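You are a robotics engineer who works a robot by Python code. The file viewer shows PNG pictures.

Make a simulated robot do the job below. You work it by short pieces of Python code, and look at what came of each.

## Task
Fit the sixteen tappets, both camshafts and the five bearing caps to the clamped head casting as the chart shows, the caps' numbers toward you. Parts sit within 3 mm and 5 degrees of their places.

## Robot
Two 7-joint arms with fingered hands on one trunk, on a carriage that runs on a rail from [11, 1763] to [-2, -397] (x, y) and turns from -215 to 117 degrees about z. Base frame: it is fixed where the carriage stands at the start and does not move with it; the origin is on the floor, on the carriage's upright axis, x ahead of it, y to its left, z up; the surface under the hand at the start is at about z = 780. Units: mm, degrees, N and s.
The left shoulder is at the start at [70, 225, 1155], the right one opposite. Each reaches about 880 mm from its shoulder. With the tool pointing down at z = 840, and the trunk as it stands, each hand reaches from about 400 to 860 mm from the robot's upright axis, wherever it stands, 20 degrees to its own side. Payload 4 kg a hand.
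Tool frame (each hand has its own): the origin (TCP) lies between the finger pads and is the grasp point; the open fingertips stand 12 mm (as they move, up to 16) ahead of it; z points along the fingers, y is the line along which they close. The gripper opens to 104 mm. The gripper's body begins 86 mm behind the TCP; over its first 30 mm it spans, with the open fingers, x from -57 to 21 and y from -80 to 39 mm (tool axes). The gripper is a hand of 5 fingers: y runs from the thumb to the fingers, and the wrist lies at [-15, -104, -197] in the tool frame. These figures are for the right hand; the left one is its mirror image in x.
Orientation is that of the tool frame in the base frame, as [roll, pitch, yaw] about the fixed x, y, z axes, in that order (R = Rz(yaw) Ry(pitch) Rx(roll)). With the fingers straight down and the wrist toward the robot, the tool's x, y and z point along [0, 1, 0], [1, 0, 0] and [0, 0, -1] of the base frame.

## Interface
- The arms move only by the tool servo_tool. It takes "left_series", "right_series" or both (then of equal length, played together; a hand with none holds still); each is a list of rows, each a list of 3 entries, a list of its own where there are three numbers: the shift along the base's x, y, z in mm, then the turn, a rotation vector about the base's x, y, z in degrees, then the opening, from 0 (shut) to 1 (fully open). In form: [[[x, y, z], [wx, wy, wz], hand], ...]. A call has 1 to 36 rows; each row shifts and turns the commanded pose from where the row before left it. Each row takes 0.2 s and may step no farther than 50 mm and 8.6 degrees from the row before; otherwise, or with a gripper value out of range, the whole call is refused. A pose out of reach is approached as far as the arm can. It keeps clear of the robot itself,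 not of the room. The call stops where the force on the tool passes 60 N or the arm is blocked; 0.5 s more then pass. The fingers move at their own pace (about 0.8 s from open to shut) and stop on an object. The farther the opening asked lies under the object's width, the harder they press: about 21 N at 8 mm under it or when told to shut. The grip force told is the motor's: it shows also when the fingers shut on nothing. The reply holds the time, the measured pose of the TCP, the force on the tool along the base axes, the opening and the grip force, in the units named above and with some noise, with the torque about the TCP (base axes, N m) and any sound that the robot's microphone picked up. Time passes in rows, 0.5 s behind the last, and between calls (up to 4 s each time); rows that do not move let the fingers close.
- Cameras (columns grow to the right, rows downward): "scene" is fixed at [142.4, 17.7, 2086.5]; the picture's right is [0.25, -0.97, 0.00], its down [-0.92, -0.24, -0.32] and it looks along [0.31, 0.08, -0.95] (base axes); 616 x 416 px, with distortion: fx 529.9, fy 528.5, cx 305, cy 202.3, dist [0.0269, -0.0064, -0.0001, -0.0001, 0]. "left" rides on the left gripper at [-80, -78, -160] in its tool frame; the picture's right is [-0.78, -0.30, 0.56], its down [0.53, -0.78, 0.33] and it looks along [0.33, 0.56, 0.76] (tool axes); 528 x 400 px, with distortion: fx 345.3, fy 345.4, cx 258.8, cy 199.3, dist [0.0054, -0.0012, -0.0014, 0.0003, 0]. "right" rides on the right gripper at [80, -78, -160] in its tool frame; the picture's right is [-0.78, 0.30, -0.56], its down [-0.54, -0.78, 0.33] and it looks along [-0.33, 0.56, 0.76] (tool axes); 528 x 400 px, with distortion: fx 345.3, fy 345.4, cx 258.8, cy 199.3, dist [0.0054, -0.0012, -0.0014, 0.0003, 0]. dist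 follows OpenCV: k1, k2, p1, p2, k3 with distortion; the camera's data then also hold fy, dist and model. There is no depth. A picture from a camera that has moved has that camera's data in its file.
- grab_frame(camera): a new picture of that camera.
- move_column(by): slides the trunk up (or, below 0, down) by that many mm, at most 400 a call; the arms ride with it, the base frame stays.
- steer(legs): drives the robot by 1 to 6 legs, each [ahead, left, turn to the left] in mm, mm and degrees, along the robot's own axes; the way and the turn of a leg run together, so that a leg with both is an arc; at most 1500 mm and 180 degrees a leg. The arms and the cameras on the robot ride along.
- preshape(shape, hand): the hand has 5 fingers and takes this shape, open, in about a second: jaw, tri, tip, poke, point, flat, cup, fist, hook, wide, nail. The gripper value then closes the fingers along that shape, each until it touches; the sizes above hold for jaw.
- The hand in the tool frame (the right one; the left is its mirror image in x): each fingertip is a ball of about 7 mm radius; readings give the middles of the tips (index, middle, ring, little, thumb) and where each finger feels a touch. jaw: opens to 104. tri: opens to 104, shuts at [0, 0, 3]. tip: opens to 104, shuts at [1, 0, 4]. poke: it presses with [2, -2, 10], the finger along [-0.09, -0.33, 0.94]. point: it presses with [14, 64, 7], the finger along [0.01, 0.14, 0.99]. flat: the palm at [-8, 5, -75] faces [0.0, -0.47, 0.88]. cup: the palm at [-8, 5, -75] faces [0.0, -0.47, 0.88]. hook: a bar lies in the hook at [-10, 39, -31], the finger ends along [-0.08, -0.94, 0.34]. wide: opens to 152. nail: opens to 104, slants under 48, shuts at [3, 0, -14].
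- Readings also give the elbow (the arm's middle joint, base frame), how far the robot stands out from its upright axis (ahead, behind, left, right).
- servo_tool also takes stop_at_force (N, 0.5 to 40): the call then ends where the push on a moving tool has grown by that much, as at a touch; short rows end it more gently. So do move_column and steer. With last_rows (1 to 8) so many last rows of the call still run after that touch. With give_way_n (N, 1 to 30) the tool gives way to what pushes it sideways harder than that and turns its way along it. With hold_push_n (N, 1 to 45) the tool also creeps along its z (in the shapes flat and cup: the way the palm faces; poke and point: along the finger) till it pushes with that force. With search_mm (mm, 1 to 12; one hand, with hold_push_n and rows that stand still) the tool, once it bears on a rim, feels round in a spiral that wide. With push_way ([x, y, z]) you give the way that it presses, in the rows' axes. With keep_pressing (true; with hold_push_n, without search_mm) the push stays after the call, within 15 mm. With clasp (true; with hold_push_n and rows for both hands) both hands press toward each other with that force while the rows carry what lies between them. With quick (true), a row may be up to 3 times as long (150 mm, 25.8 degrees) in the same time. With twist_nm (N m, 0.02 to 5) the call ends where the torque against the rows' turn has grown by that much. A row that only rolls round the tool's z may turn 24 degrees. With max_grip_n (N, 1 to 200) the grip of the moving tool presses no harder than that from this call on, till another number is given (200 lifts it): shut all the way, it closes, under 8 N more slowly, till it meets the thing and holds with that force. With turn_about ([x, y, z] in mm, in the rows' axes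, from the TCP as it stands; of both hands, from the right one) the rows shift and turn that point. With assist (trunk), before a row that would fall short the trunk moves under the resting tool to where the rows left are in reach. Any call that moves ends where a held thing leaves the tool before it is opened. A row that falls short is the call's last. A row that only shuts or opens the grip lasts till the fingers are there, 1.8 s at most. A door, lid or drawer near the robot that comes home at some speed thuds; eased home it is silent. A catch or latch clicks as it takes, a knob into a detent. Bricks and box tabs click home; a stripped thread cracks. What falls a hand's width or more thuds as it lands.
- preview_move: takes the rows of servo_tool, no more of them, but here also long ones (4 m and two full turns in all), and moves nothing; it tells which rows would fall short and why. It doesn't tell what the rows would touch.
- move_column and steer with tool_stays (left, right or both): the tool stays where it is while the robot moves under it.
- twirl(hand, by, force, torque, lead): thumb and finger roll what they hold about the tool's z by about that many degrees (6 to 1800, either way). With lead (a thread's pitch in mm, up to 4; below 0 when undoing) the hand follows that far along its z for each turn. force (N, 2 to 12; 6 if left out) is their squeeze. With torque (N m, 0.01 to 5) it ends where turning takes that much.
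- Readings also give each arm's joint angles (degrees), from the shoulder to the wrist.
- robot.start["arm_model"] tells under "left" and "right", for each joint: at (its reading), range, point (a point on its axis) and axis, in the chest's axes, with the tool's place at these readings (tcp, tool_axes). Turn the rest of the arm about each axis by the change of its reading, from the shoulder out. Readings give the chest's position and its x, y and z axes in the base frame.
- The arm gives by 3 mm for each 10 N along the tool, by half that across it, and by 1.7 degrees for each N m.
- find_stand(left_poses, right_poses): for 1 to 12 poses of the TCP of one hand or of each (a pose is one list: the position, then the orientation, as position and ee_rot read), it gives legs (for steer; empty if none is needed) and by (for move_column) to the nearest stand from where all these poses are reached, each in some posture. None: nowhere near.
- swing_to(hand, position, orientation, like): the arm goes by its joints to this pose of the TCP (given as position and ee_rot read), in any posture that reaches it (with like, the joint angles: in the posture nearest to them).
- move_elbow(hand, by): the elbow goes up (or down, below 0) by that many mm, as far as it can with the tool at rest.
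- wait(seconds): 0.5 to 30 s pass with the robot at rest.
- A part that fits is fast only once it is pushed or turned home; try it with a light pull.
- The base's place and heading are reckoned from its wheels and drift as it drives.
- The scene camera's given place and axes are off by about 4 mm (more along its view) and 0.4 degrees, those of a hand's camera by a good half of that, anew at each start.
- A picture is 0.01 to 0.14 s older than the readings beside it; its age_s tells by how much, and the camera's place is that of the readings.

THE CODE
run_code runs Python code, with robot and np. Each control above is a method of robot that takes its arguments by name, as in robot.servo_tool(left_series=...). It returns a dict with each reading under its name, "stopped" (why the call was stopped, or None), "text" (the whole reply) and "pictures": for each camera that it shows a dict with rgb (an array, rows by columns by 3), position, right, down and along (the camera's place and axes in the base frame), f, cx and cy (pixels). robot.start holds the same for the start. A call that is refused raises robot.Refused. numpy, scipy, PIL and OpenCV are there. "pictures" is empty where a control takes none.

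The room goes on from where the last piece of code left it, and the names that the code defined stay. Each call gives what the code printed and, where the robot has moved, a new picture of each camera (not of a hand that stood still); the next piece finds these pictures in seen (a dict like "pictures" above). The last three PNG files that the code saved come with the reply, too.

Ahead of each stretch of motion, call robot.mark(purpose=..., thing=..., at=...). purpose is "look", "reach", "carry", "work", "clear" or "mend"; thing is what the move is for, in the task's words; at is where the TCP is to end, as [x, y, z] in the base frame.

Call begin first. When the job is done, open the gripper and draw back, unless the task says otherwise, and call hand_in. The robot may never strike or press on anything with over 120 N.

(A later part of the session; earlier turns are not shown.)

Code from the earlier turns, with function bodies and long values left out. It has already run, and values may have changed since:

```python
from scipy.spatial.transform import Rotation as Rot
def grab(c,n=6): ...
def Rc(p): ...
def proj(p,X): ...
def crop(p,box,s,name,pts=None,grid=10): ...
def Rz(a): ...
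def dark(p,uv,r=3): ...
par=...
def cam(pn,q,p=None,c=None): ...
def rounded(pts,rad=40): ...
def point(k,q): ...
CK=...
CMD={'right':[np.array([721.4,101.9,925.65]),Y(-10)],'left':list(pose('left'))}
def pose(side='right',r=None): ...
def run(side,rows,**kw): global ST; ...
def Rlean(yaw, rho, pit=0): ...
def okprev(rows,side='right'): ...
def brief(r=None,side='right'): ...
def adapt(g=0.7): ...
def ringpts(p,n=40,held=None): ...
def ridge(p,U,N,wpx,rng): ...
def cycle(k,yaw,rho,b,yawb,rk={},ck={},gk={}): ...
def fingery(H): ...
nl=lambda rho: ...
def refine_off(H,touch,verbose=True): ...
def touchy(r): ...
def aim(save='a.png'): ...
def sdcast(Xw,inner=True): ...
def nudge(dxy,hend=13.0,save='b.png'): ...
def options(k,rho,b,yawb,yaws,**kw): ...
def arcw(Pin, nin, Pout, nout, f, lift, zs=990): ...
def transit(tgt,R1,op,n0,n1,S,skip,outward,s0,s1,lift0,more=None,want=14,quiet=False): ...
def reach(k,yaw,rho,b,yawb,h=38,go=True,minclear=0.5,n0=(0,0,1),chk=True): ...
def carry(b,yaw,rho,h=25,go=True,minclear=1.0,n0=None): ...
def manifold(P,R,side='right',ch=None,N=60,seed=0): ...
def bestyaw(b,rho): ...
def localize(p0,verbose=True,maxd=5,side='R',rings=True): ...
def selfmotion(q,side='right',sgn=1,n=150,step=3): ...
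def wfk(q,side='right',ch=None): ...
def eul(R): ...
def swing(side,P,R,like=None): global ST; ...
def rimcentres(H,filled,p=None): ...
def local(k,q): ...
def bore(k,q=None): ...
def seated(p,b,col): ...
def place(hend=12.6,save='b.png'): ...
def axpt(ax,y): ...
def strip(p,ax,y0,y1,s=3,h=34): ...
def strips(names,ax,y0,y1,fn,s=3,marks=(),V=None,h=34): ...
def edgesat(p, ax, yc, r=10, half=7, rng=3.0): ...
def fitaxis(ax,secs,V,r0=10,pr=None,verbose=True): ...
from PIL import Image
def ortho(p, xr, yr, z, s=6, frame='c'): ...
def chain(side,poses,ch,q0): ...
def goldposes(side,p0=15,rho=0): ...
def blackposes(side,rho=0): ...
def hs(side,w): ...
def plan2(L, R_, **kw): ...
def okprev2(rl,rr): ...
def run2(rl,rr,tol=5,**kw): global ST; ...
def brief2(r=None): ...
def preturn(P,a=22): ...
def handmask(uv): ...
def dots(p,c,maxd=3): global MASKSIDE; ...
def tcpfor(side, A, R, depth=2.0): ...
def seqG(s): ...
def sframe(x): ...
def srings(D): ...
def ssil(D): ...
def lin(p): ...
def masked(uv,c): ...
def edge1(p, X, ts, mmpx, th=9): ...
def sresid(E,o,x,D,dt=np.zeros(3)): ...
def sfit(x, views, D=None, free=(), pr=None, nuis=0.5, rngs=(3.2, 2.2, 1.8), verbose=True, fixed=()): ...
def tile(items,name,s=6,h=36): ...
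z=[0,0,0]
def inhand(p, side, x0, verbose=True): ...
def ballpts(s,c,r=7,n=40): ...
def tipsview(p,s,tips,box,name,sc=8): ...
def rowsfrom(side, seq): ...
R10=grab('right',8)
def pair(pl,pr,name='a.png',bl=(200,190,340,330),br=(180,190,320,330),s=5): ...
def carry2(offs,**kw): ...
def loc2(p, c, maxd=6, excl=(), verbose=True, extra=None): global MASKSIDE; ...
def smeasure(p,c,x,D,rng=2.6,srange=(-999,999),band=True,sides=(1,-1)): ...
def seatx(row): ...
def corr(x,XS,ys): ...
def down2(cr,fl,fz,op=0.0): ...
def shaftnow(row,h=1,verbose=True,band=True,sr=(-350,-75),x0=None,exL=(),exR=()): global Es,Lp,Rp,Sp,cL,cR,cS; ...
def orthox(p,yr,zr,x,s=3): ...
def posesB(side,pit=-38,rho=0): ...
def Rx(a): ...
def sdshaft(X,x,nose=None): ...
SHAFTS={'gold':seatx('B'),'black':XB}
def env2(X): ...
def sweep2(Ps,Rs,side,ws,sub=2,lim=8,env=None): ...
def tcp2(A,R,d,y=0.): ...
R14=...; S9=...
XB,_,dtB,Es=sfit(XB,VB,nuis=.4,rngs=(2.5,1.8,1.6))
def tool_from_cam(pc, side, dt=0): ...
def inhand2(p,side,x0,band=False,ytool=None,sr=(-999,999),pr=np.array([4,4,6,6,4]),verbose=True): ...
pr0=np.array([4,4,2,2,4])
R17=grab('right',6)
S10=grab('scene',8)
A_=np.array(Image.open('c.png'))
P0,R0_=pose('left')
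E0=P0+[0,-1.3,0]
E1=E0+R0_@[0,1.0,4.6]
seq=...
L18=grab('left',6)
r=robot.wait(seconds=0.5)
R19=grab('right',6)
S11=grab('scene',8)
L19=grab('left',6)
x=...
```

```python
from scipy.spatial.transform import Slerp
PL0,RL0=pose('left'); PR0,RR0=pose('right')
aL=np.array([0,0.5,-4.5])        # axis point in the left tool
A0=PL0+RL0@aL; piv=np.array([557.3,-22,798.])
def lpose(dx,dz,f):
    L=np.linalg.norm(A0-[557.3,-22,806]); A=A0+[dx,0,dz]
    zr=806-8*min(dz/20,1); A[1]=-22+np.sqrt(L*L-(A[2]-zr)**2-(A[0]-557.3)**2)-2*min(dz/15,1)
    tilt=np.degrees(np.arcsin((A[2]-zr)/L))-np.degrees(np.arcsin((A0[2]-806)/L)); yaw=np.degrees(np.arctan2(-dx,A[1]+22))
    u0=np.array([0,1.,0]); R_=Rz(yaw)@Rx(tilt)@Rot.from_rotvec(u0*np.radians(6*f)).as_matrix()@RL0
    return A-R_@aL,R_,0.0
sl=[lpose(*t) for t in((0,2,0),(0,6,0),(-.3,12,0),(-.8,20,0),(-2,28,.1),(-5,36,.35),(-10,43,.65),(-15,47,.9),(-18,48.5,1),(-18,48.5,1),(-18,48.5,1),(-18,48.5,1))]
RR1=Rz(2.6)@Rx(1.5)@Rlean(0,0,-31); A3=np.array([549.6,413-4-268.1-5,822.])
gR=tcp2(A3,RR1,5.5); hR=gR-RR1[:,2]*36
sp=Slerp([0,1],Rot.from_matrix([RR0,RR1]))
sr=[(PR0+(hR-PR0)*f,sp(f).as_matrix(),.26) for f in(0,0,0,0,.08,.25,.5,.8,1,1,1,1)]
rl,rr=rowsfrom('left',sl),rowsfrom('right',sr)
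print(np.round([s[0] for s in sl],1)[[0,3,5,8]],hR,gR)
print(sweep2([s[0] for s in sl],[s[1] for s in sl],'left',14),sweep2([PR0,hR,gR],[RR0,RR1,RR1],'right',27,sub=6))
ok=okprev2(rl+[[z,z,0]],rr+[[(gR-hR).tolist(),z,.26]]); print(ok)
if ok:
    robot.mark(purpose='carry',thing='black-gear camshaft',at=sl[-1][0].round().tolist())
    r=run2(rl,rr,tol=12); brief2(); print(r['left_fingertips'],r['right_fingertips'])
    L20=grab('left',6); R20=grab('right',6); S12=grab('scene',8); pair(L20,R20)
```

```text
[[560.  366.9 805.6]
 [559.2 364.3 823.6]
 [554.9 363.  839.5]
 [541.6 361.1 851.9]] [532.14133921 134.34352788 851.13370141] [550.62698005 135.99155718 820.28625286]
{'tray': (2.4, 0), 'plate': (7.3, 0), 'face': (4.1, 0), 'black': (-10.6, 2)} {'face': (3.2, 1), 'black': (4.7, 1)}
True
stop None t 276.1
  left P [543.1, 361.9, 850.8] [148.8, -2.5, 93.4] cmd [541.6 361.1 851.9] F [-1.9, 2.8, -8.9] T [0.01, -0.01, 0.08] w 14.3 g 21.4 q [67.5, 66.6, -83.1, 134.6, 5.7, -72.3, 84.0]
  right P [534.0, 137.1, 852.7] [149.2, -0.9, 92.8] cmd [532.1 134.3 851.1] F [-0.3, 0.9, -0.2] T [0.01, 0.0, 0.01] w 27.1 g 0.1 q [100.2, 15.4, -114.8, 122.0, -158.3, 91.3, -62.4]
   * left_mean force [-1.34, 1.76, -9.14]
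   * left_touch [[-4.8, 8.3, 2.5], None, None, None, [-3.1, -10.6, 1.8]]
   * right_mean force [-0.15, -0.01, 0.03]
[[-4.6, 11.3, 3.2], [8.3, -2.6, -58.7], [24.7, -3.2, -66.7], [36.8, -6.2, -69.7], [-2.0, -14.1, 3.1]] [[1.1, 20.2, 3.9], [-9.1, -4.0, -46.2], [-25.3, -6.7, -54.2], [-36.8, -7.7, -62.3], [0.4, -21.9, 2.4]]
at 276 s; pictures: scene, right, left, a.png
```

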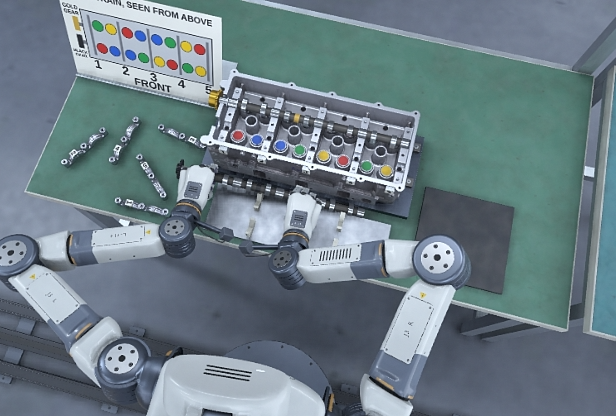

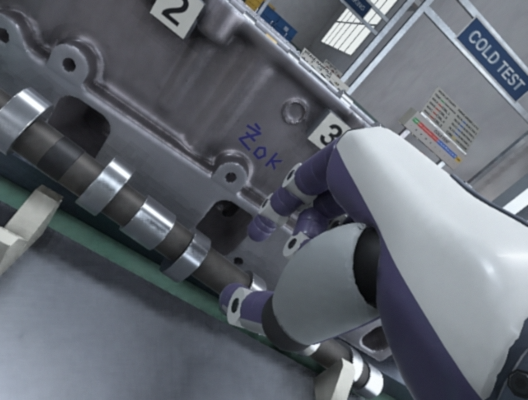

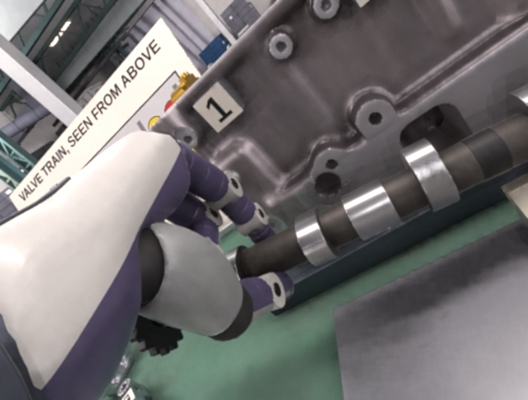

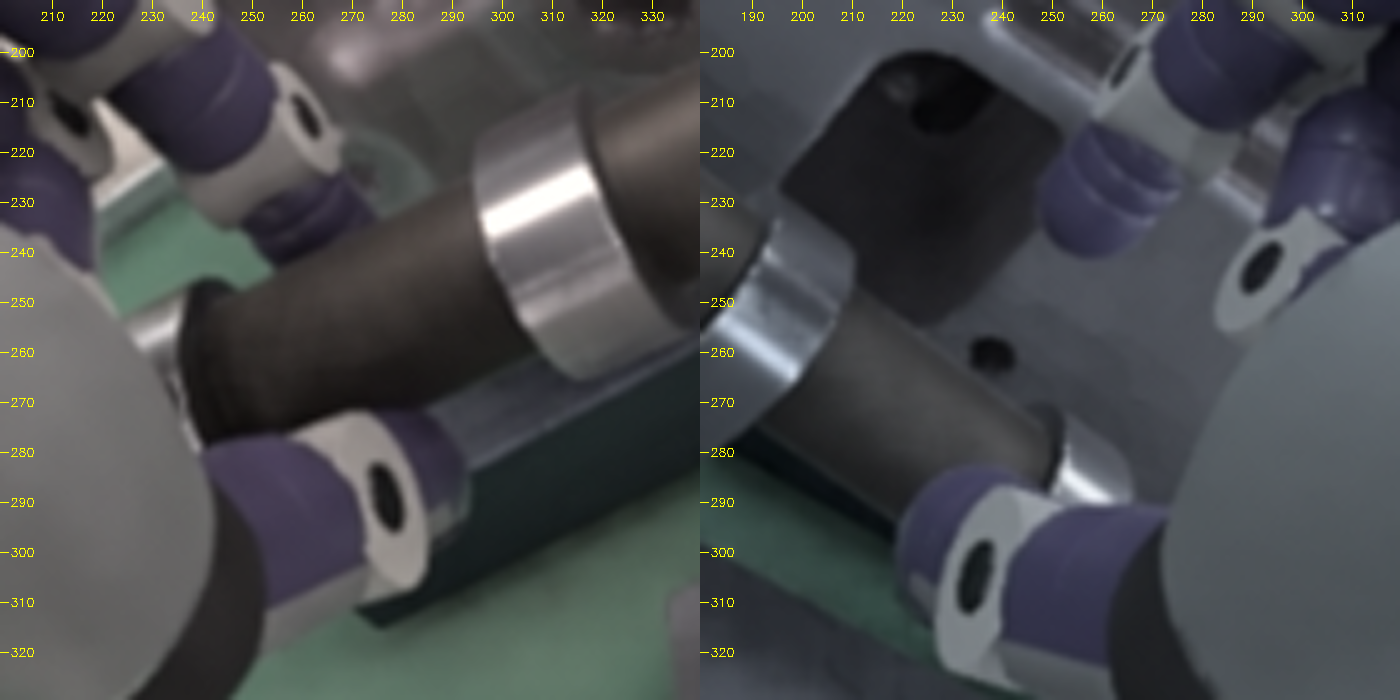

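```python
def locF(p,c,feats,verbose=True):
    # camera pose from holes in the casting's front face
    pc=cam(None,par,p,c); ex=[]
    for k in feats:
        X=point('X'+k,par); d=X-pc['position']
        if d@Rc(pc)[2]<.65*np.linalg.norm(d): continue
        uv=proj(pc,X)[0]
        if masked(uv,c) or min(uv)<9: continue
        ex.append((X,dark(p,uv,3.0*pc['f']/(d@Rc(pc)[2])*1.4+1)))
    return loc2(p,c,excl=CK,extra=ex,verbose=verbose)
cR,PtR,RtR,_=locF(R20,'R','JKN'); cL,PtL,RtL,_=locF(L20,'L','J'); cS=cam(None,par,S12,'S')
x0=np.array([550.5,823.5,-46,143,405.])
x,_,dt,Es=sfit(x0,[(cL,'L',dict(band=False)),(cR,'R',dict(band=False)),(cS,'S',dict(band=False,srange=(-440,-60)))],nuis=.5,rngs=(5,4,2.5,1.8)); XB2=x
O,u=sframe(x); print('left end',(O-45*u).round(1),'sec3',(O-268.1*u).round(1),'right end',(O-430*u).round(1))
PtR,RtR=tool_from_cam(cR,'right',dt[1]); print(PtR.round(1),eul(RtR),'sec3 in tool',((O-268.1*u-PtR)@RtR).round(1),(u@RtR).round(3))
inhand2(R20,'right',x,False,None,sr=(-300,-100),pr=np.array([3,3,4,4,3])); inhand2(L20,'left',x,False,-0.7,pr=np.array([3,3,4,4,3]))
crop(cR,(0,60,400,400),3,'a.png',pts=proj(cR,[e[3] for e in Es[1]]),grid=20); crop(S12,(170,150,390,260),6,'b.png',grid=20)
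```

```text
loc R [-0.49 -0.95  0.07 -0.02 -0.    0.01] [] [-0.1, 0.1, 0.1, -0.0]
loc L [ 0.24 -0.14  0.62 -0.01 -0.    0.  ] [] [-0.0, -0.0]
shaft [549.56 823.7  -47.06 146.01 403.79] sd [0.44 0.4  1.71 1.7  0.38] {}
   [(19, 1.94, [0.0, -0.3, 0.1]), (33, 1.49, [0.4, 0.5, 0.0]), (58, 0.51, [-0.4, -0.1, -0.1])]
left end [539.7 359.3 854.3] sec3 [550.1 138.8 822.1] right end [557.6 -21.2 798.7]
[533.5 135.8 853. ] [149.12, -0.96, 92.81] sec3 in tool [ 1.7 -1.6 35.2] [ 0.992  0.067 -0.109]
right axis (y,z) [-2.67 33.93] n -14.73 z if y= None -> None s -269.9 dir [ 0.991  0.07  -0.11 ] N 24 rms 1.09
left axis (y,z) [-1.49 -5.36] n 1.08 z if y= -0.7 -> -3.8 s -42.6 dir [ 0.995  0.061 -0.079] N 21 rms 1.44
at 276 s; pictures: a.png, b.png
```

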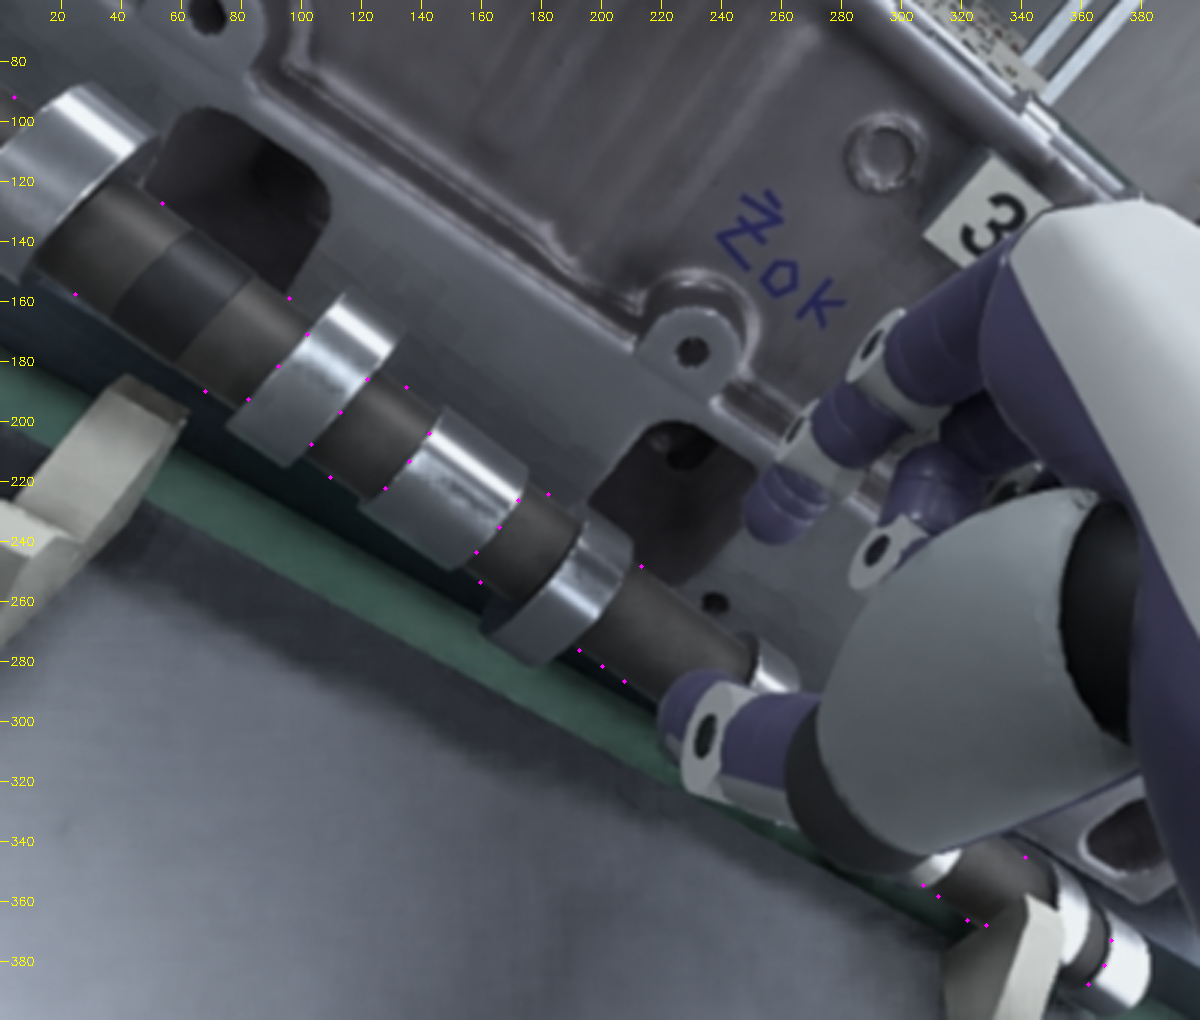

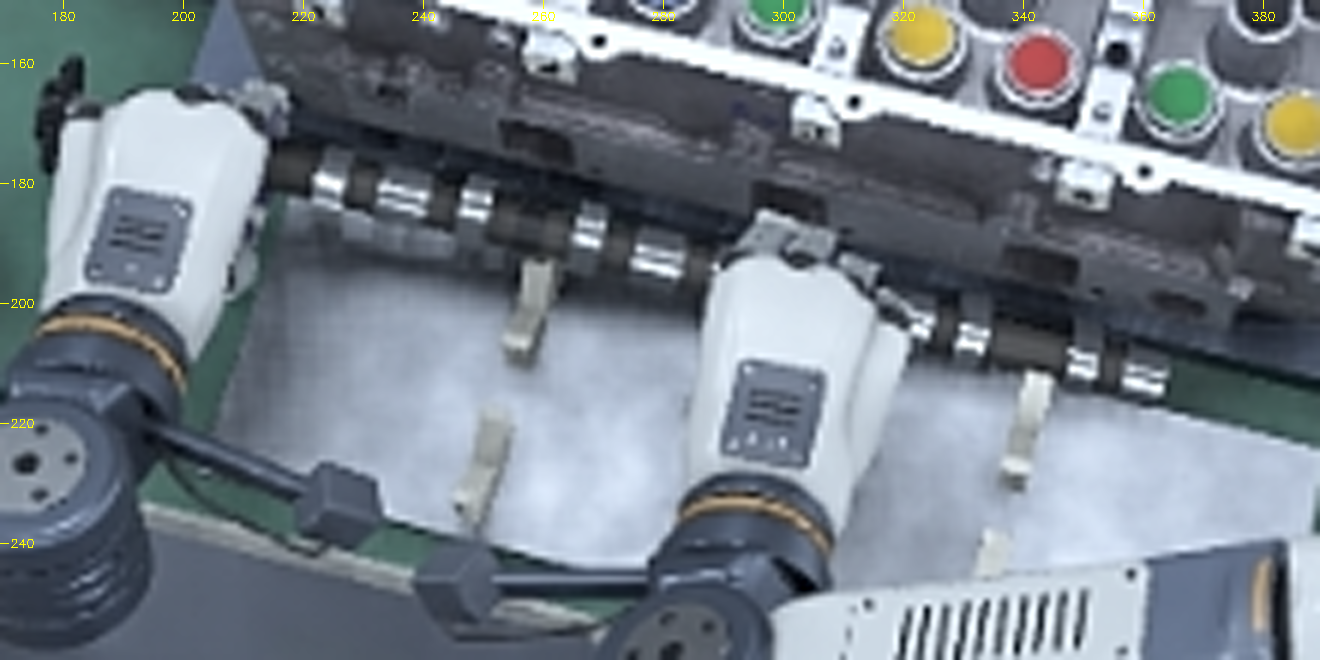

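```python
P0,R0_=pose('right')
seq=[(P0+R0_@[-3.7*f,-1.9*f,d],R0_,o) for f,d,o in((.5,5,.23),(1,14,.23),(1,24,.23),(1,32,.23),(1,37.4,.23),(1,37.4,.23),(1,37.4,.23))]
rows=rowsfrom('right',seq); assert okprev(rows)
robot.mark(purpose='reach',thing='black-gear camshaft',at=seq[-1][0].round().tolist())
r=run('right',rows,stop_at_force=6); brief2(); print(r['right_fingertips'])
R21=grab('right',6); x,A,s0,ut=inhand2(R21,'right',XB2,False,None,sr=(-300,-100),pr=np.array([3,3,4,4,3]))
if not r['stopped'] and -6<A[2]<0.5:
    r=run('right',[[z,z,0.]]*4); brief2(); print(r['left_fingertips'],r['right_fingertips'])
    R22=grab('right',6); L22=grab('left',6); inhand2(R22,'right',XB2,False,0.3,sr=(-300,-100),pr=np.array([3,3,4,4,3])); pair(L22,R22)
else: crop(R21,(180,190,320,330),6,'a.png')
```

```text
stop None t 278.3
  left P [543.3, 362.4, 850.8] [148.8, -2.6, 93.3] cmd [541.6 361.1 851.9] F [-1.2, 4.0, -8.9] T [0.05, -0.03, -0.01] w 14.2 g 20.4 q [67.5, 66.7, -83.1, 134.6, 5.7, -72.2, 83.9]
  right P [551.0, 133.5, 819.4] [149.2, -0.9, 92.8] cmd [549.9 132.3 818. ] F [0.3, -0.1, 0.2] T [0.01, 0.03, -0.02] w 25.9 g 0.1 q [97.0, 15.1, -118.1, 117.6, -162.7, 87.9, -61.2]
   * left_mean force [-1.0, 4.31, -8.88]
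   * left_touch [[-4.9, 7.8, 1.0], None, None, None, [-4.7, -10.3, 1.7]]
   * right_mean force [0.13, -0.1, -0.21]
[[0.5, 18.3, 3.9], [-8.4, -3.7, -46.6], [-25.3, -6.7, -54.2], [-36.8, -7.7, -62.3], [0.4, -19.2, 3.4]]
right axis (y,z) [-0.39 -1.6 ] n 0.36 z if y= None -> None s -273.6 dir [ 0.992  0.068 -0.109] N 18 rms 0.88
stop None t 280.7
  left P [542.8, 359.8, 851.0] [148.9, -2.6, 93.2] cmd [541.6 361.1 851.9] F [-1.0, -0.1, -7.6] T [0.11, -0.01, -0.12] w 14.0 g 21.7 q [67.5, 66.6, -83.1, 134.7, 5.7, -72.1, 83.9]
  right P [550.8, 132.5, 818.3] [149.2, -1.2, 92.7] cmd [549.9 132.3 818. ] F [0.8, -2.2, -1.0] T [0.0, -0.01, -0.07] w 14.8 g 20.8 q [96.9, 15.1, -118.1, 117.6, -162.7, 88.0, -61.1]
   * left_mean force [-0.81, 3.62, -8.41]
   * left_touch [[-3.5, 8.0, 2.4], None, None, None, [-3.8, -10.5, 1.4]]
   * right_mean force [0.14, -0.82, 0.03]
   * right_touch [[1.3, 10.4, 1.5], None, None, None, [0.2, -9.2, 0.6]]
[[-3.5, 11.6, 3.3], [8.3, -2.6, -58.7], [24.7, -3.2, -66.7], [36.8, -6.2, -69.7], [-2.1, -14.4, 2.9]] [[1.4, 12.8, 4.0], [-8.9, -2.2, -57.6], [-24.2, -5.4, -65.1], [-36.6, -6.1, -69.6], [1.0, -14.1, 2.0]]
right axis (y,z) [-0.01 -2.5 ] n 1.1 z if y= 0.3 -> -1.9 s -273.5 dir [ 0.992  0.065 -0.109] N 17 rms 1.02
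at 281 s; pictures: scene, right, a.png
```

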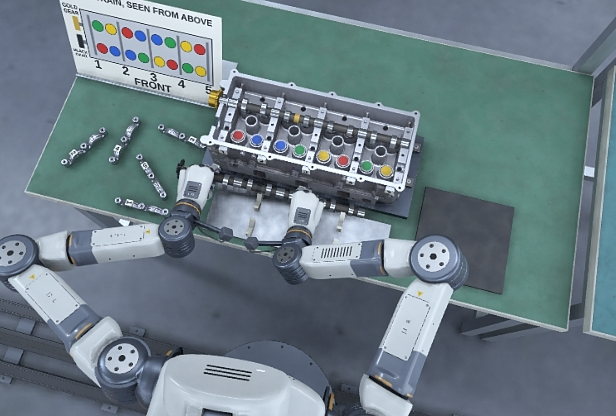

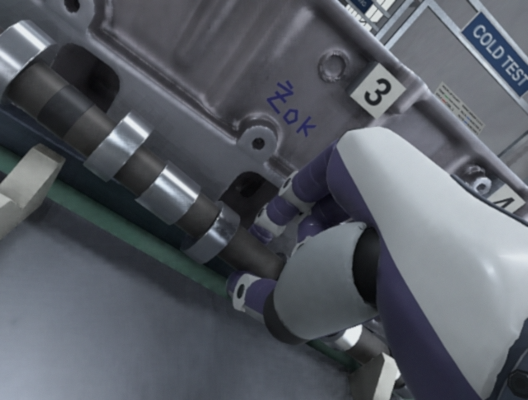

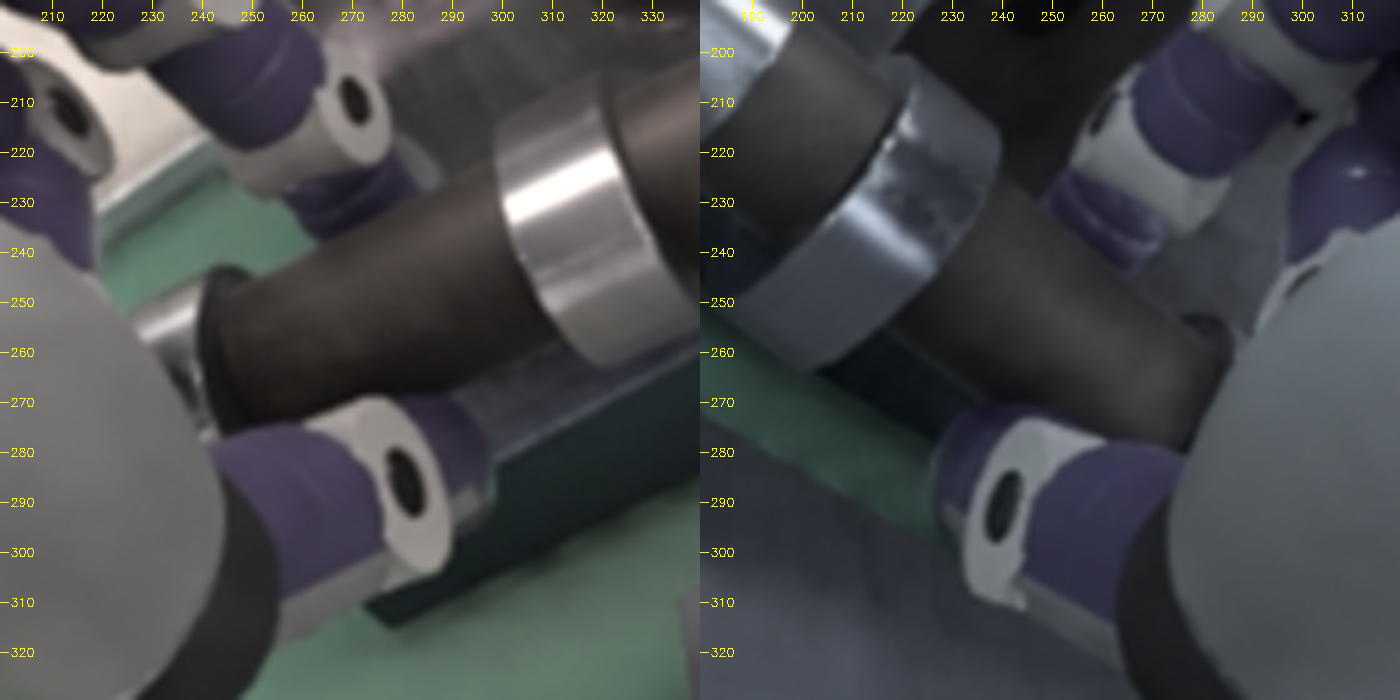

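```python
ims=[]
for i in range(3):
    p=grab('left',1); crop(p,(190,150,340,330),3,'a.png',grid=20); ims.append(np.array(Image.open('a.png')))
    if i<2:
        r=robot.wait(seconds=0.5); ST=r; brief2(); print(r['left_fingertips'],r['right_fingertips'])
for p in(L19,L20,L22): crop(p,(190,150,340,330),3,'a.png',grid=20); ims.append(np.array(Image.open('a.png')))
Image.fromarray(np.concatenate([np.concatenate(ims[3:],1),np.concatenate(ims[:3],1)])).save('a.png')
S13=grab('scene',8); crop(S13,(170,150,390,260),6,'b.png',grid=20)
```

```text
stop None t 281.2
  left P [542.6, 359.4, 850.6] [148.9, -2.6, 92.9] cmd [541.6 361.1 851.9] F [-2.1, -0.5, -8.7] T [0.12, 0.03, -0.17] w 14.0 g 21.2 q [67.5, 66.7, -83.1, 134.6, 5.8, -71.8, 83.8]
  right P [550.7, 132.5, 818.2] [149.0, -1.4, 92.8] cmd [549.9 132.3 818. ] F [0.1, -2.0, 0.1] T [0.02, 0.04, -0.08] w 14.7 g 20.9 q [96.8, 15.4, -118.2, 117.8, -163.2, 87.8, -60.8]
   * left_mean force [-1.04, -0.08, -8.52]
   * left_touch [[-0.5, 8.0, 1.8], None, None, None, [-2.6, -9.7, 1.3]]
   * right_mean force [0.22, -2.6, 0.04]
   * right_touch [[0.5, 10.2, 2.7], None, None, None, [-0.9, -9.1, 1.1]]
[[-0.8, 11.4, 2.6], [8.3, -2.6, -58.7], [24.7, -3.2, -66.7], [36.8, -6.2, -69.7], [-2.1, -14.1, 3.2]] [[1.4, 12.8, 4.0], [-7.4, -1.8, -59.4], [-25.1, -4.5, -65.9], [-36.8, -5.7, -71.1], [1.0, -14.1, 2.0]]
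stop None t 281.7
  left P [542.7, 359.7, 850.6] [148.9, -2.7, 92.9] cmd [541.6 361.1 851.9] F [-1.4, -0.8, -9.0] T [0.11, 0.01, -0.15] w 14.1 g 21.0 q [67.5, 66.7, -83.1, 134.6, 5.8, -71.8, 83.7]
  right P [550.8, 132.5, 818.2] [149.0, -1.4, 92.8] cmd [549.9 132.3 818. ] F [1.0, -2.5, 0.2] T [0.0, 0.02, -0.07] w 14.7 g 20.8 q [96.8, 15.4, -118.2, 117.8, -163.2, 87.8, -60.8]
   * left_mean force [-1.1, -0.13, -8.86]
   * left_touch [[-1.4, 8.0, 2.6], None, None, None, [-2.5, -9.9, 0.8]]
   * right_mean force [-0.09, -2.87, -0.05]
   * right_touch [[1.3, 10.1, 2.1], None, None, None, [-0.4, -8.9, 1.7]]
[[-0.8, 11.4, 2.6], [8.3, -2.6, -58.7], [24.7, -3.2, -66.7], [36.8, -6.2, -69.7], [-2.1, -14.1, 3.2]] [[1.4, 12.8, 4.0], [-7.4, -1.8, -59.4], [-25.1, -4.5, -65.9], [-36.8, -5.7, -71.1], [1.0, -14.1, 2.0]]
at 282 s; pictures: scene, a.png, b.png
```

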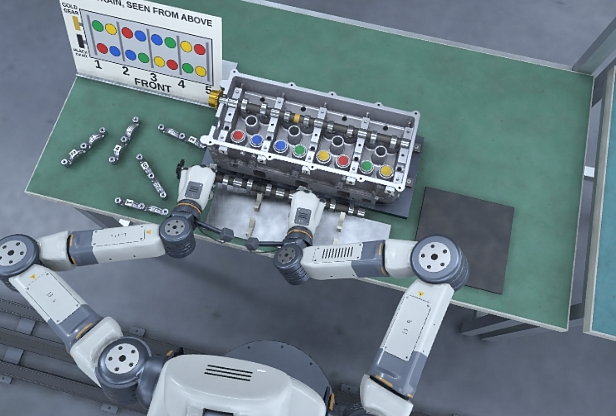

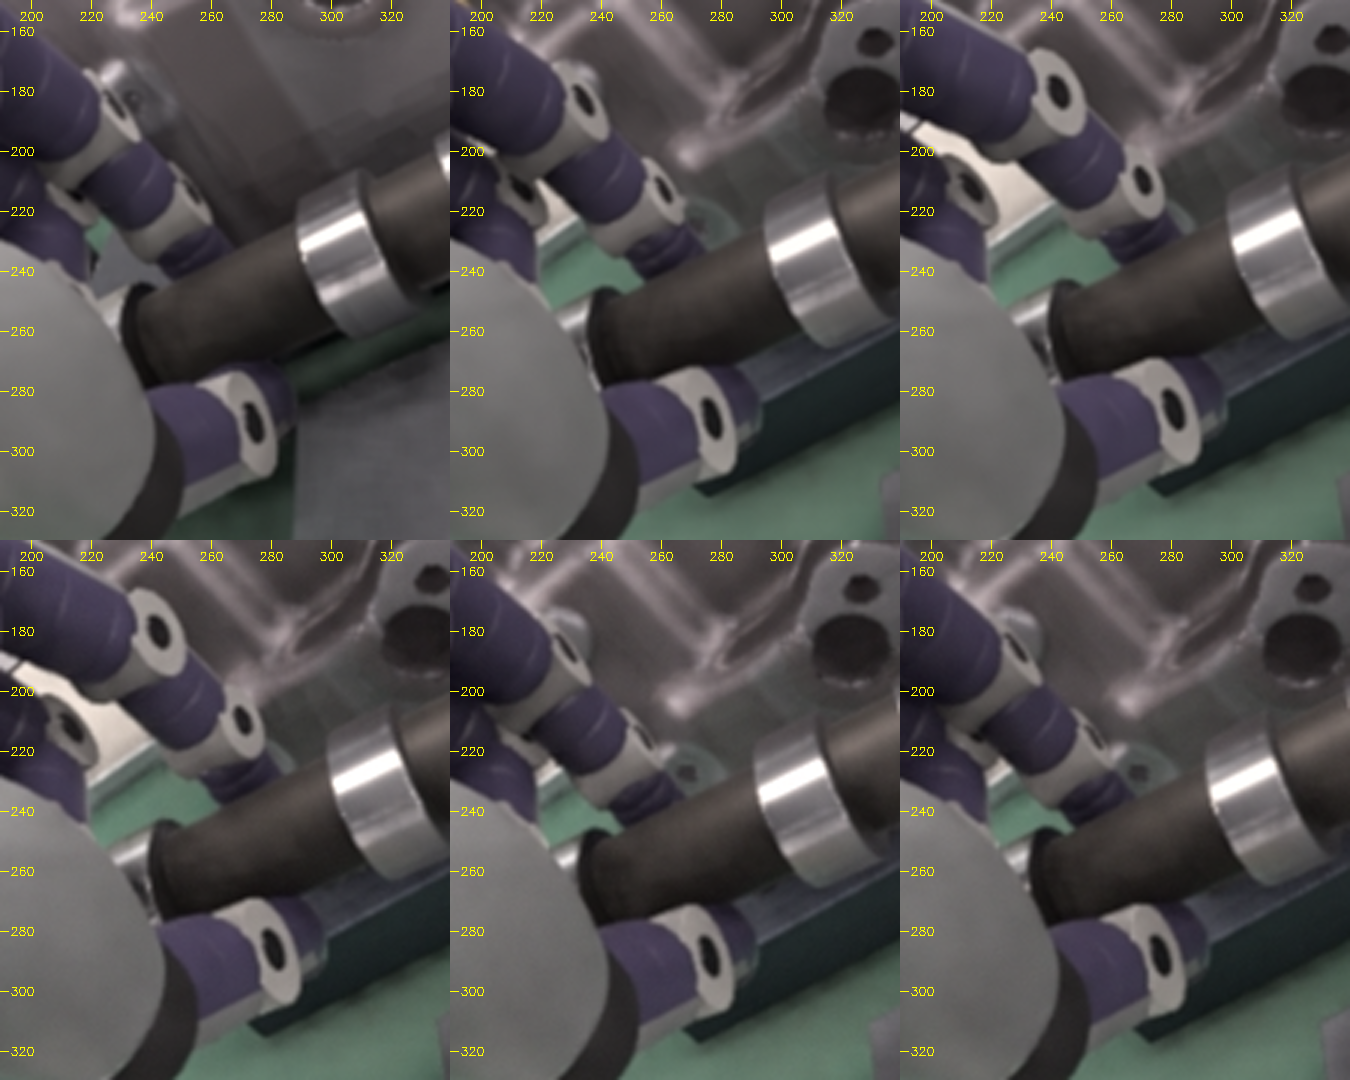

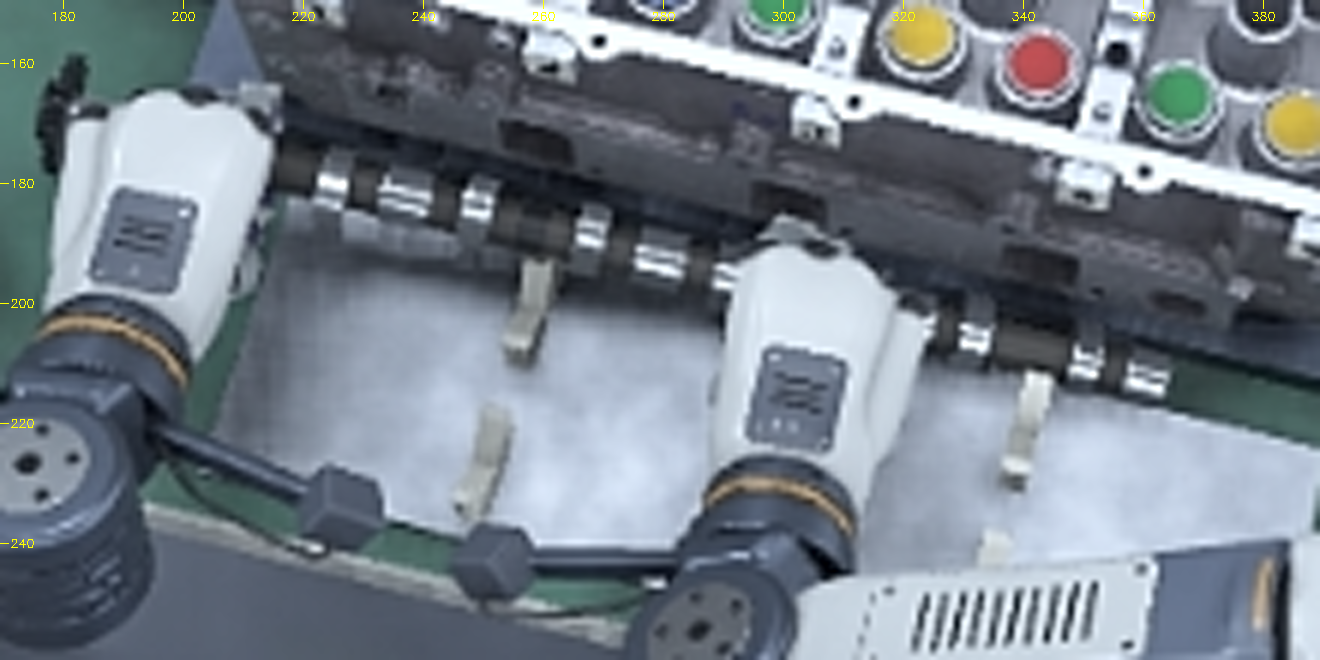

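```python
def rigid(seq,ref,op=0.0):
    # seq: (shift of the reference point, rotation from the present pose); returns rows and poses for both hands
    out={};poses={}
    for s in('left','right'):
        P0,R0_=pose(s); ps=[(np.array(ref)+t+Rr@(P0-ref),Rr@R0_,op) for t,Rr in seq]; out[s]=rowsfrom(s,ps); poses[s]=([P0]+[p[0] for p in ps],[R0_]+[p[1] for p in ps])
    return out['left'],out['right'],poses
O,u=sframe(XB2); ref=O-45*u; axr=np.cross(u,[0,0,1]); axr/=np.linalg.norm(axr)
seq=[(np.array([0,0,t]),Rot.from_rotvec(axr*np.radians(-a_)).as_matrix()) for t,a_ in((.3,.5),(.8,1.3),(1.4,2.2),(2,3),(2,3),(2,3),(2,3))]
rl,rr,ps=rigid(seq,ref); print(ps['right'][0][-1]-ps['right'][0][0]); assert okprev2(rl,rr)
robot.mark(purpose='carry',thing='black-gear camshaft',at=ps['right'][0][-1].round().tolist())
r=run2(rl,rr,tol=12); brief2(); print(r['left_fingertips'],r['right_fingertips'])
L23=grab('left',6); R23=grab('right',6); pair(L23,R23)
x0=XB2+[0,13,0,-48,0]
inhand2(R23,'right',x0,False,0.3,sr=(-300,-100),pr=np.array([3,3,4,6,3])); inhand2(L23,'left',x0,False,-0.7,pr=np.array([3,3,4,6,3]));
```

```text
[ 0.07453544 -1.58385732 13.94168395]
stop None t 283.4
  left P [543.3, 361.4, 851.7] [149.2, 0.1, 93.1] cmd [541.6 361.  853.8] F [-0.9, 2.5, -6.1] T [0.23, -0.05, -0.09] w 10.6 g 21.1 q [67.1, 68.0, -82.2, 134.8, 6.6, -69.8, 85.7]
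  right P [552.6, 130.3, 831.8] [148.9, 1.6, 92.8] cmd [550.  130.7 832. ] F [1.0, -3.8, -9.4] T [0.02, -0.04, -0.09] w 14.8 g 21.2 q [98.9, 14.7, -117.6, 117.9, -160.3, 88.7, -63.7]
   * left_mean force [-0.4, 3.07, -6.24]
   * left_touch [[-1.2, 10.3, -7.9], [10.5, 4.3, -30.5], [29.5, 8.3, -34.1], None, [-4.2, -7.2, -8.1]]
   * right_mean force [0.51, -3.17, -8.5]
   * right_touch [[4.9, 7.5, 2.1], None, None, None, [3.5, -12.5, 2.5]]
[[-1.0, 8.4, 2.6], [7.9, -1.7, -59.3], [24.7, -3.2, -66.7], [36.8, -6.2, -69.7], [-2.4, -7.7, 1.0]] [[5.1, 12.1, 2.7], [-7.4, -1.8, -59.4], [-25.1, -4.5, -65.9], [-36.8, -5.7, -71.1], [2.9, -15.4, 3.5]]
right axis (y,z) [-1.98 -2.04] n -0.9 z if y= 0.3 -> 2.7 s -276.0 dir [ 0.985  0.092 -0.147] N 20 rms 0.64
left axis (y,z) [ -0.39 -11.73] n 5.17 z if y= -0.7 -> -12.3 s -42.7 dir [ 0.994  0.059 -0.091] N 15 rms 1.98
at 283 s; pictures: scene, right, left, a.png
```

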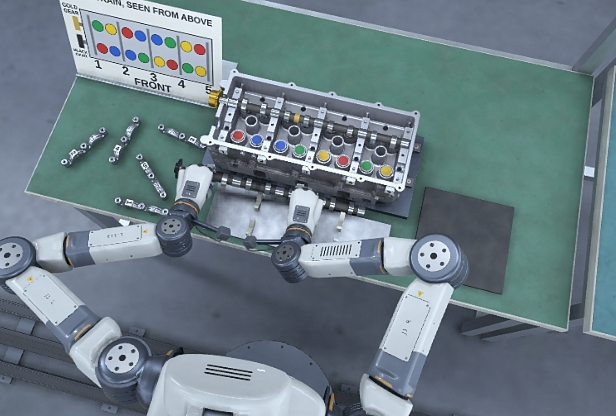

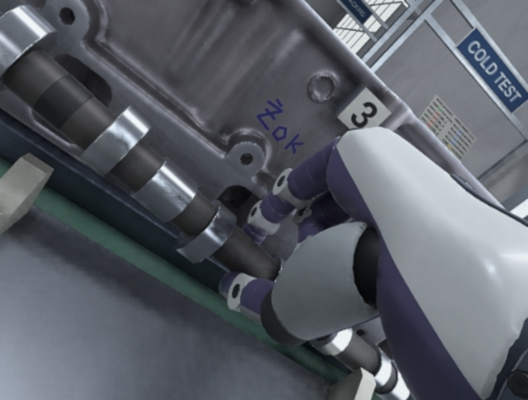

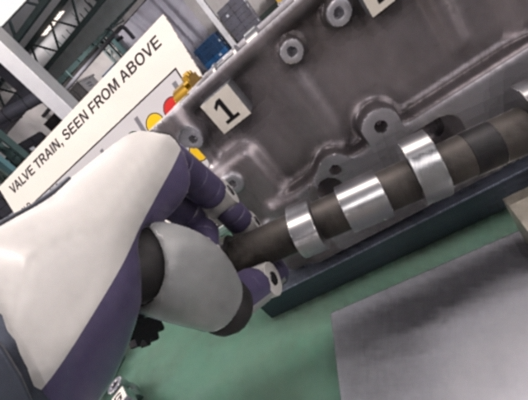

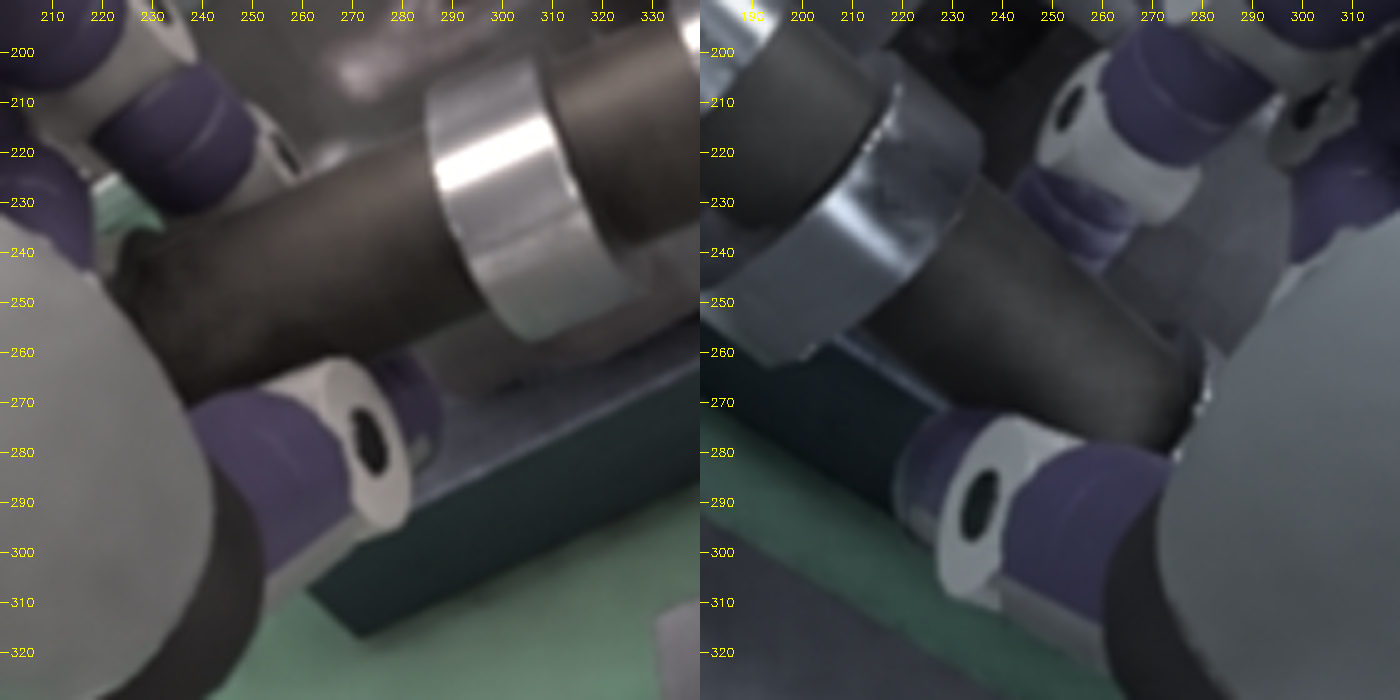

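```python
ims=[]; ps_=[R23]
for i in range(3):
    r=robot.wait(seconds=0.7); ST=r; print(r['time'],'L',r['left_mean force'],r['left_ft_torque'],r['left_fingertips'][0],r['left_fingertips'][4],'| R',r['right_mean force'],r['right_fingertips'][0],r['right_fingertips'][4],r['right_touch'],r['right_grip_width'],r['right_grasp_force'])
    p=grab('right',3); ps_.append(p); inhand2(p,'right',x0,False,(r['right_fingertips'][0][1]+r['right_fingertips'][4][1])/2+.5,sr=(-300,-100),pr=np.array([3,3,4,6,3]))
for p in [R22]+ps_+[R10]: crop(p,(180,180,330,330),3,'a.png',grid=20); ims.append(np.array(Image.open('a.png')))
Image.fromarray(np.concatenate([np.concatenate(ims[:3],1),np.concatenate(ims[3:],1)])).save('a.png')
```

```text
284.1 L [-0.61, 3.39, -6.16] [0.28, 0.01, 0.18] [-6.9, 7.0, 2.6] [-4.4, -8.3, 0.5] | R [0.52, -3.28, -8.37] [5.3, 11.3, 2.6] [2.9, -15.4, 3.5] [[4.8, 8.7, 1.9], None, None, None, [2.9, -11.3, 1.5]] 14.9 21.1
right axis (y,z) [-2.11 -2.16] n -0.97 z if y= -1.5499999999999998 -> -1.0 s -276.0 dir [ 0.985  0.091 -0.148] N 21 rms 0.74
284.8 L [-0.03, 3.45, -6.46] [0.22, 0.01, 0.15] [-8.7, 7.6, 2.4] [-3.9, -7.8, 0.5] | R [0.31, -3.3, -8.48] [1.7, 10.3, 2.4] [1.8, -16.1, 2.9] [[3.0, 7.8, 1.4], None, None, None, [0.8, -12.4, 2.6]] 14.8 21.0
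right axis (y,z) [-1.98 -2.61] n -0.65 z if y= -2.4000000000000004 -> -3.5 s -274.8 dir [ 0.985  0.091 -0.146] N 20 rms 0.65
285.5 L [-0.41, 1.04, -6.69] [0.32, 0.02, -0.08] [-2.1, 6.7, 1.8] [-1.7, -7.4, 0.9] | R [0.04, -0.82, -8.15] [1.5, 11.6, 2.9] [1.8, -16.1, 2.9] [[2.9, 8.7, 2.4], None, None, None, [1.4, -12.0, 2.6]] 14.8 20.4
right axis (y,z) [-1.87 -2.71] n -0.51 z if y= -1.7500000000000009 -> -2.5 s -274.8 dir [ 0.986  0.092 -0.142] N 20 rms 0.71
at 286 s; pictures: scene, a.png
```

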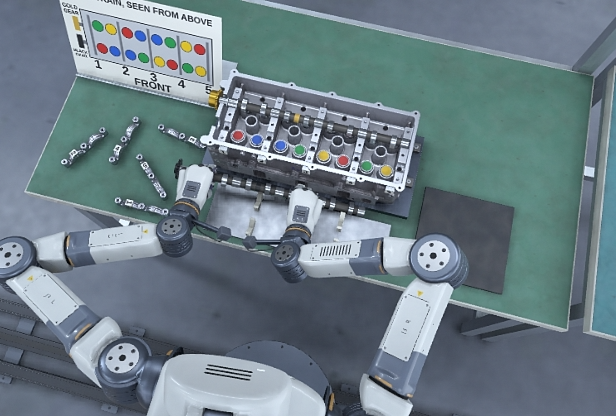

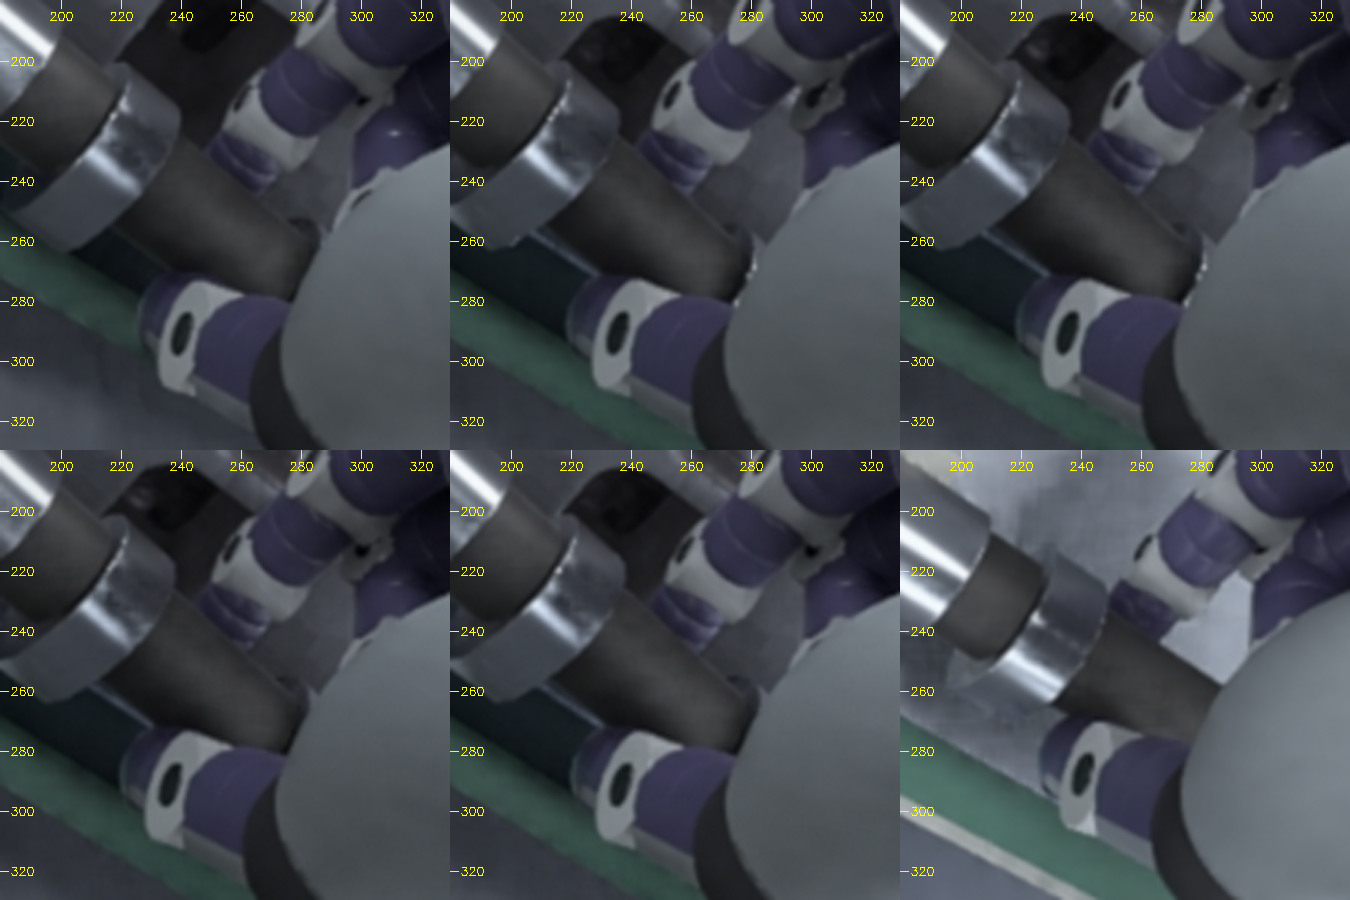

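```python
PLm,RLm=pose('left',ST); PRm,RRm=pose('right',ST)
AL=PLm+RLm@[0,0.3,-12.5]; AR=PRm+RRm@[0,-1.9,-2.6]; u=(AL-AR)/np.linalg.norm(AL-AR); print(AL.round(1),AR.round(1),u.round(3))
XF=seatx('F'); OF,uF=sframe(XF)
rv=np.cross(u,uF); rv=rv/np.linalg.norm(rv)*np.arcsin(np.linalg.norm(rv)); print(np.degrees(rv).round(2))
Ral=Rot.from_rotvec(rv).as_matrix()
pitR=np.degrees(np.arctan2(-(Ral@pose('right')[1])[0,2],-(Ral@pose('right')[1])[2,2])); pitL=np.degrees(np.arctan2(-(Ral@pose('left')[1])[0,2],-(Ral@pose('left')[1])[2,2])); print(pitL,pitR)
spin=-16-(pitL+pitR)/2
T=OF-42.7*uF+[0.5,0,32]
C_=rounded([AL,[AL[0]+2,AL[1]-6,992],[T[0]-6,T[1],992],T],45); s_=np.r_[0,np.cumsum(np.linalg.norm(np.diff(C_,axis=0),axis=1))]; L=s_[-1]
n=16; k=np.arange(n); w=np.minimum(np.minimum(k+.5,n-k-.4)*6,26); f=np.cumsum(w)/w.sum(); print(L,(w/w.sum()*L).round())
ss=lambda t:np.clip(t,0,1)**2*(3-2*np.clip(t,0,1))
seq=[]
for d in f*L:
    p=np.array([np.interp(d,s_,C_[:,j]) for j in range(3)])
    Rr=Rot.from_rotvec(uF*np.radians(spin)*ss((d-75)/130)).as_matrix()@Rot.from_rotvec(rv*[ss(d/75),ss(d/75),ss((d-25)/80)]).as_matrix()
    seq.append((p-AL,Rr))
seq+=[seq[-1]]*2
rl,rr,ps=rigid(seq,AL)
SHAFTS.pop('black',None)
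print(sweep2(*ps['left'],'left',3),sweep2(*ps['right'],'right',15))
worst={}
for t,Rr in seq:
    pts=np.array([AL+t+Rr@u*(s+42.7) for s in np.arange(-435,45,6.)]); rad=np.where(np.arange(-435,45,6.)>33,27,20)
    for k_,v in env2(pts).items(): worst[k_]=min(worst.get(k_,99),round(float((v-rad).min()),1))
print({k_:v for k_,v in worst.items() if v<12})
ok=okprev2(rl,rr); print(ok,eul(ps['left'][1][-1]),eul(ps['right'][1][-1]),ps['left'][0][-1].round(1),ps['right'][0][-1].round(1))
```

```text
[536.9 360.8 863.2] [549.9 132.3 830.9] [-0.056  0.989  0.139]
[-8.02  0.05 -3.56]
-31.02783808399979 -31.074727442144887
250.5270120362259 [ 2.  7. 12. 17. 21. 21. 21. 21. 21. 21. 21. 21. 18. 13.  8.  3.]
{} {'face': (7.8, 2), 'plates': (4.1, 2)}
{'table': 10.6, 'tray': 4.1, 'plate': 3.4, 'face': 6.7, 'vblk': -8.2, 'right': 0.9, 'left': -1.9}
True [164.45, 8.31, 92.03] [164.41, 9.35, 91.57] [652.5 302.9 952.2] [649.4  71.8 963.6]
at 286 s; pictures: scene
```

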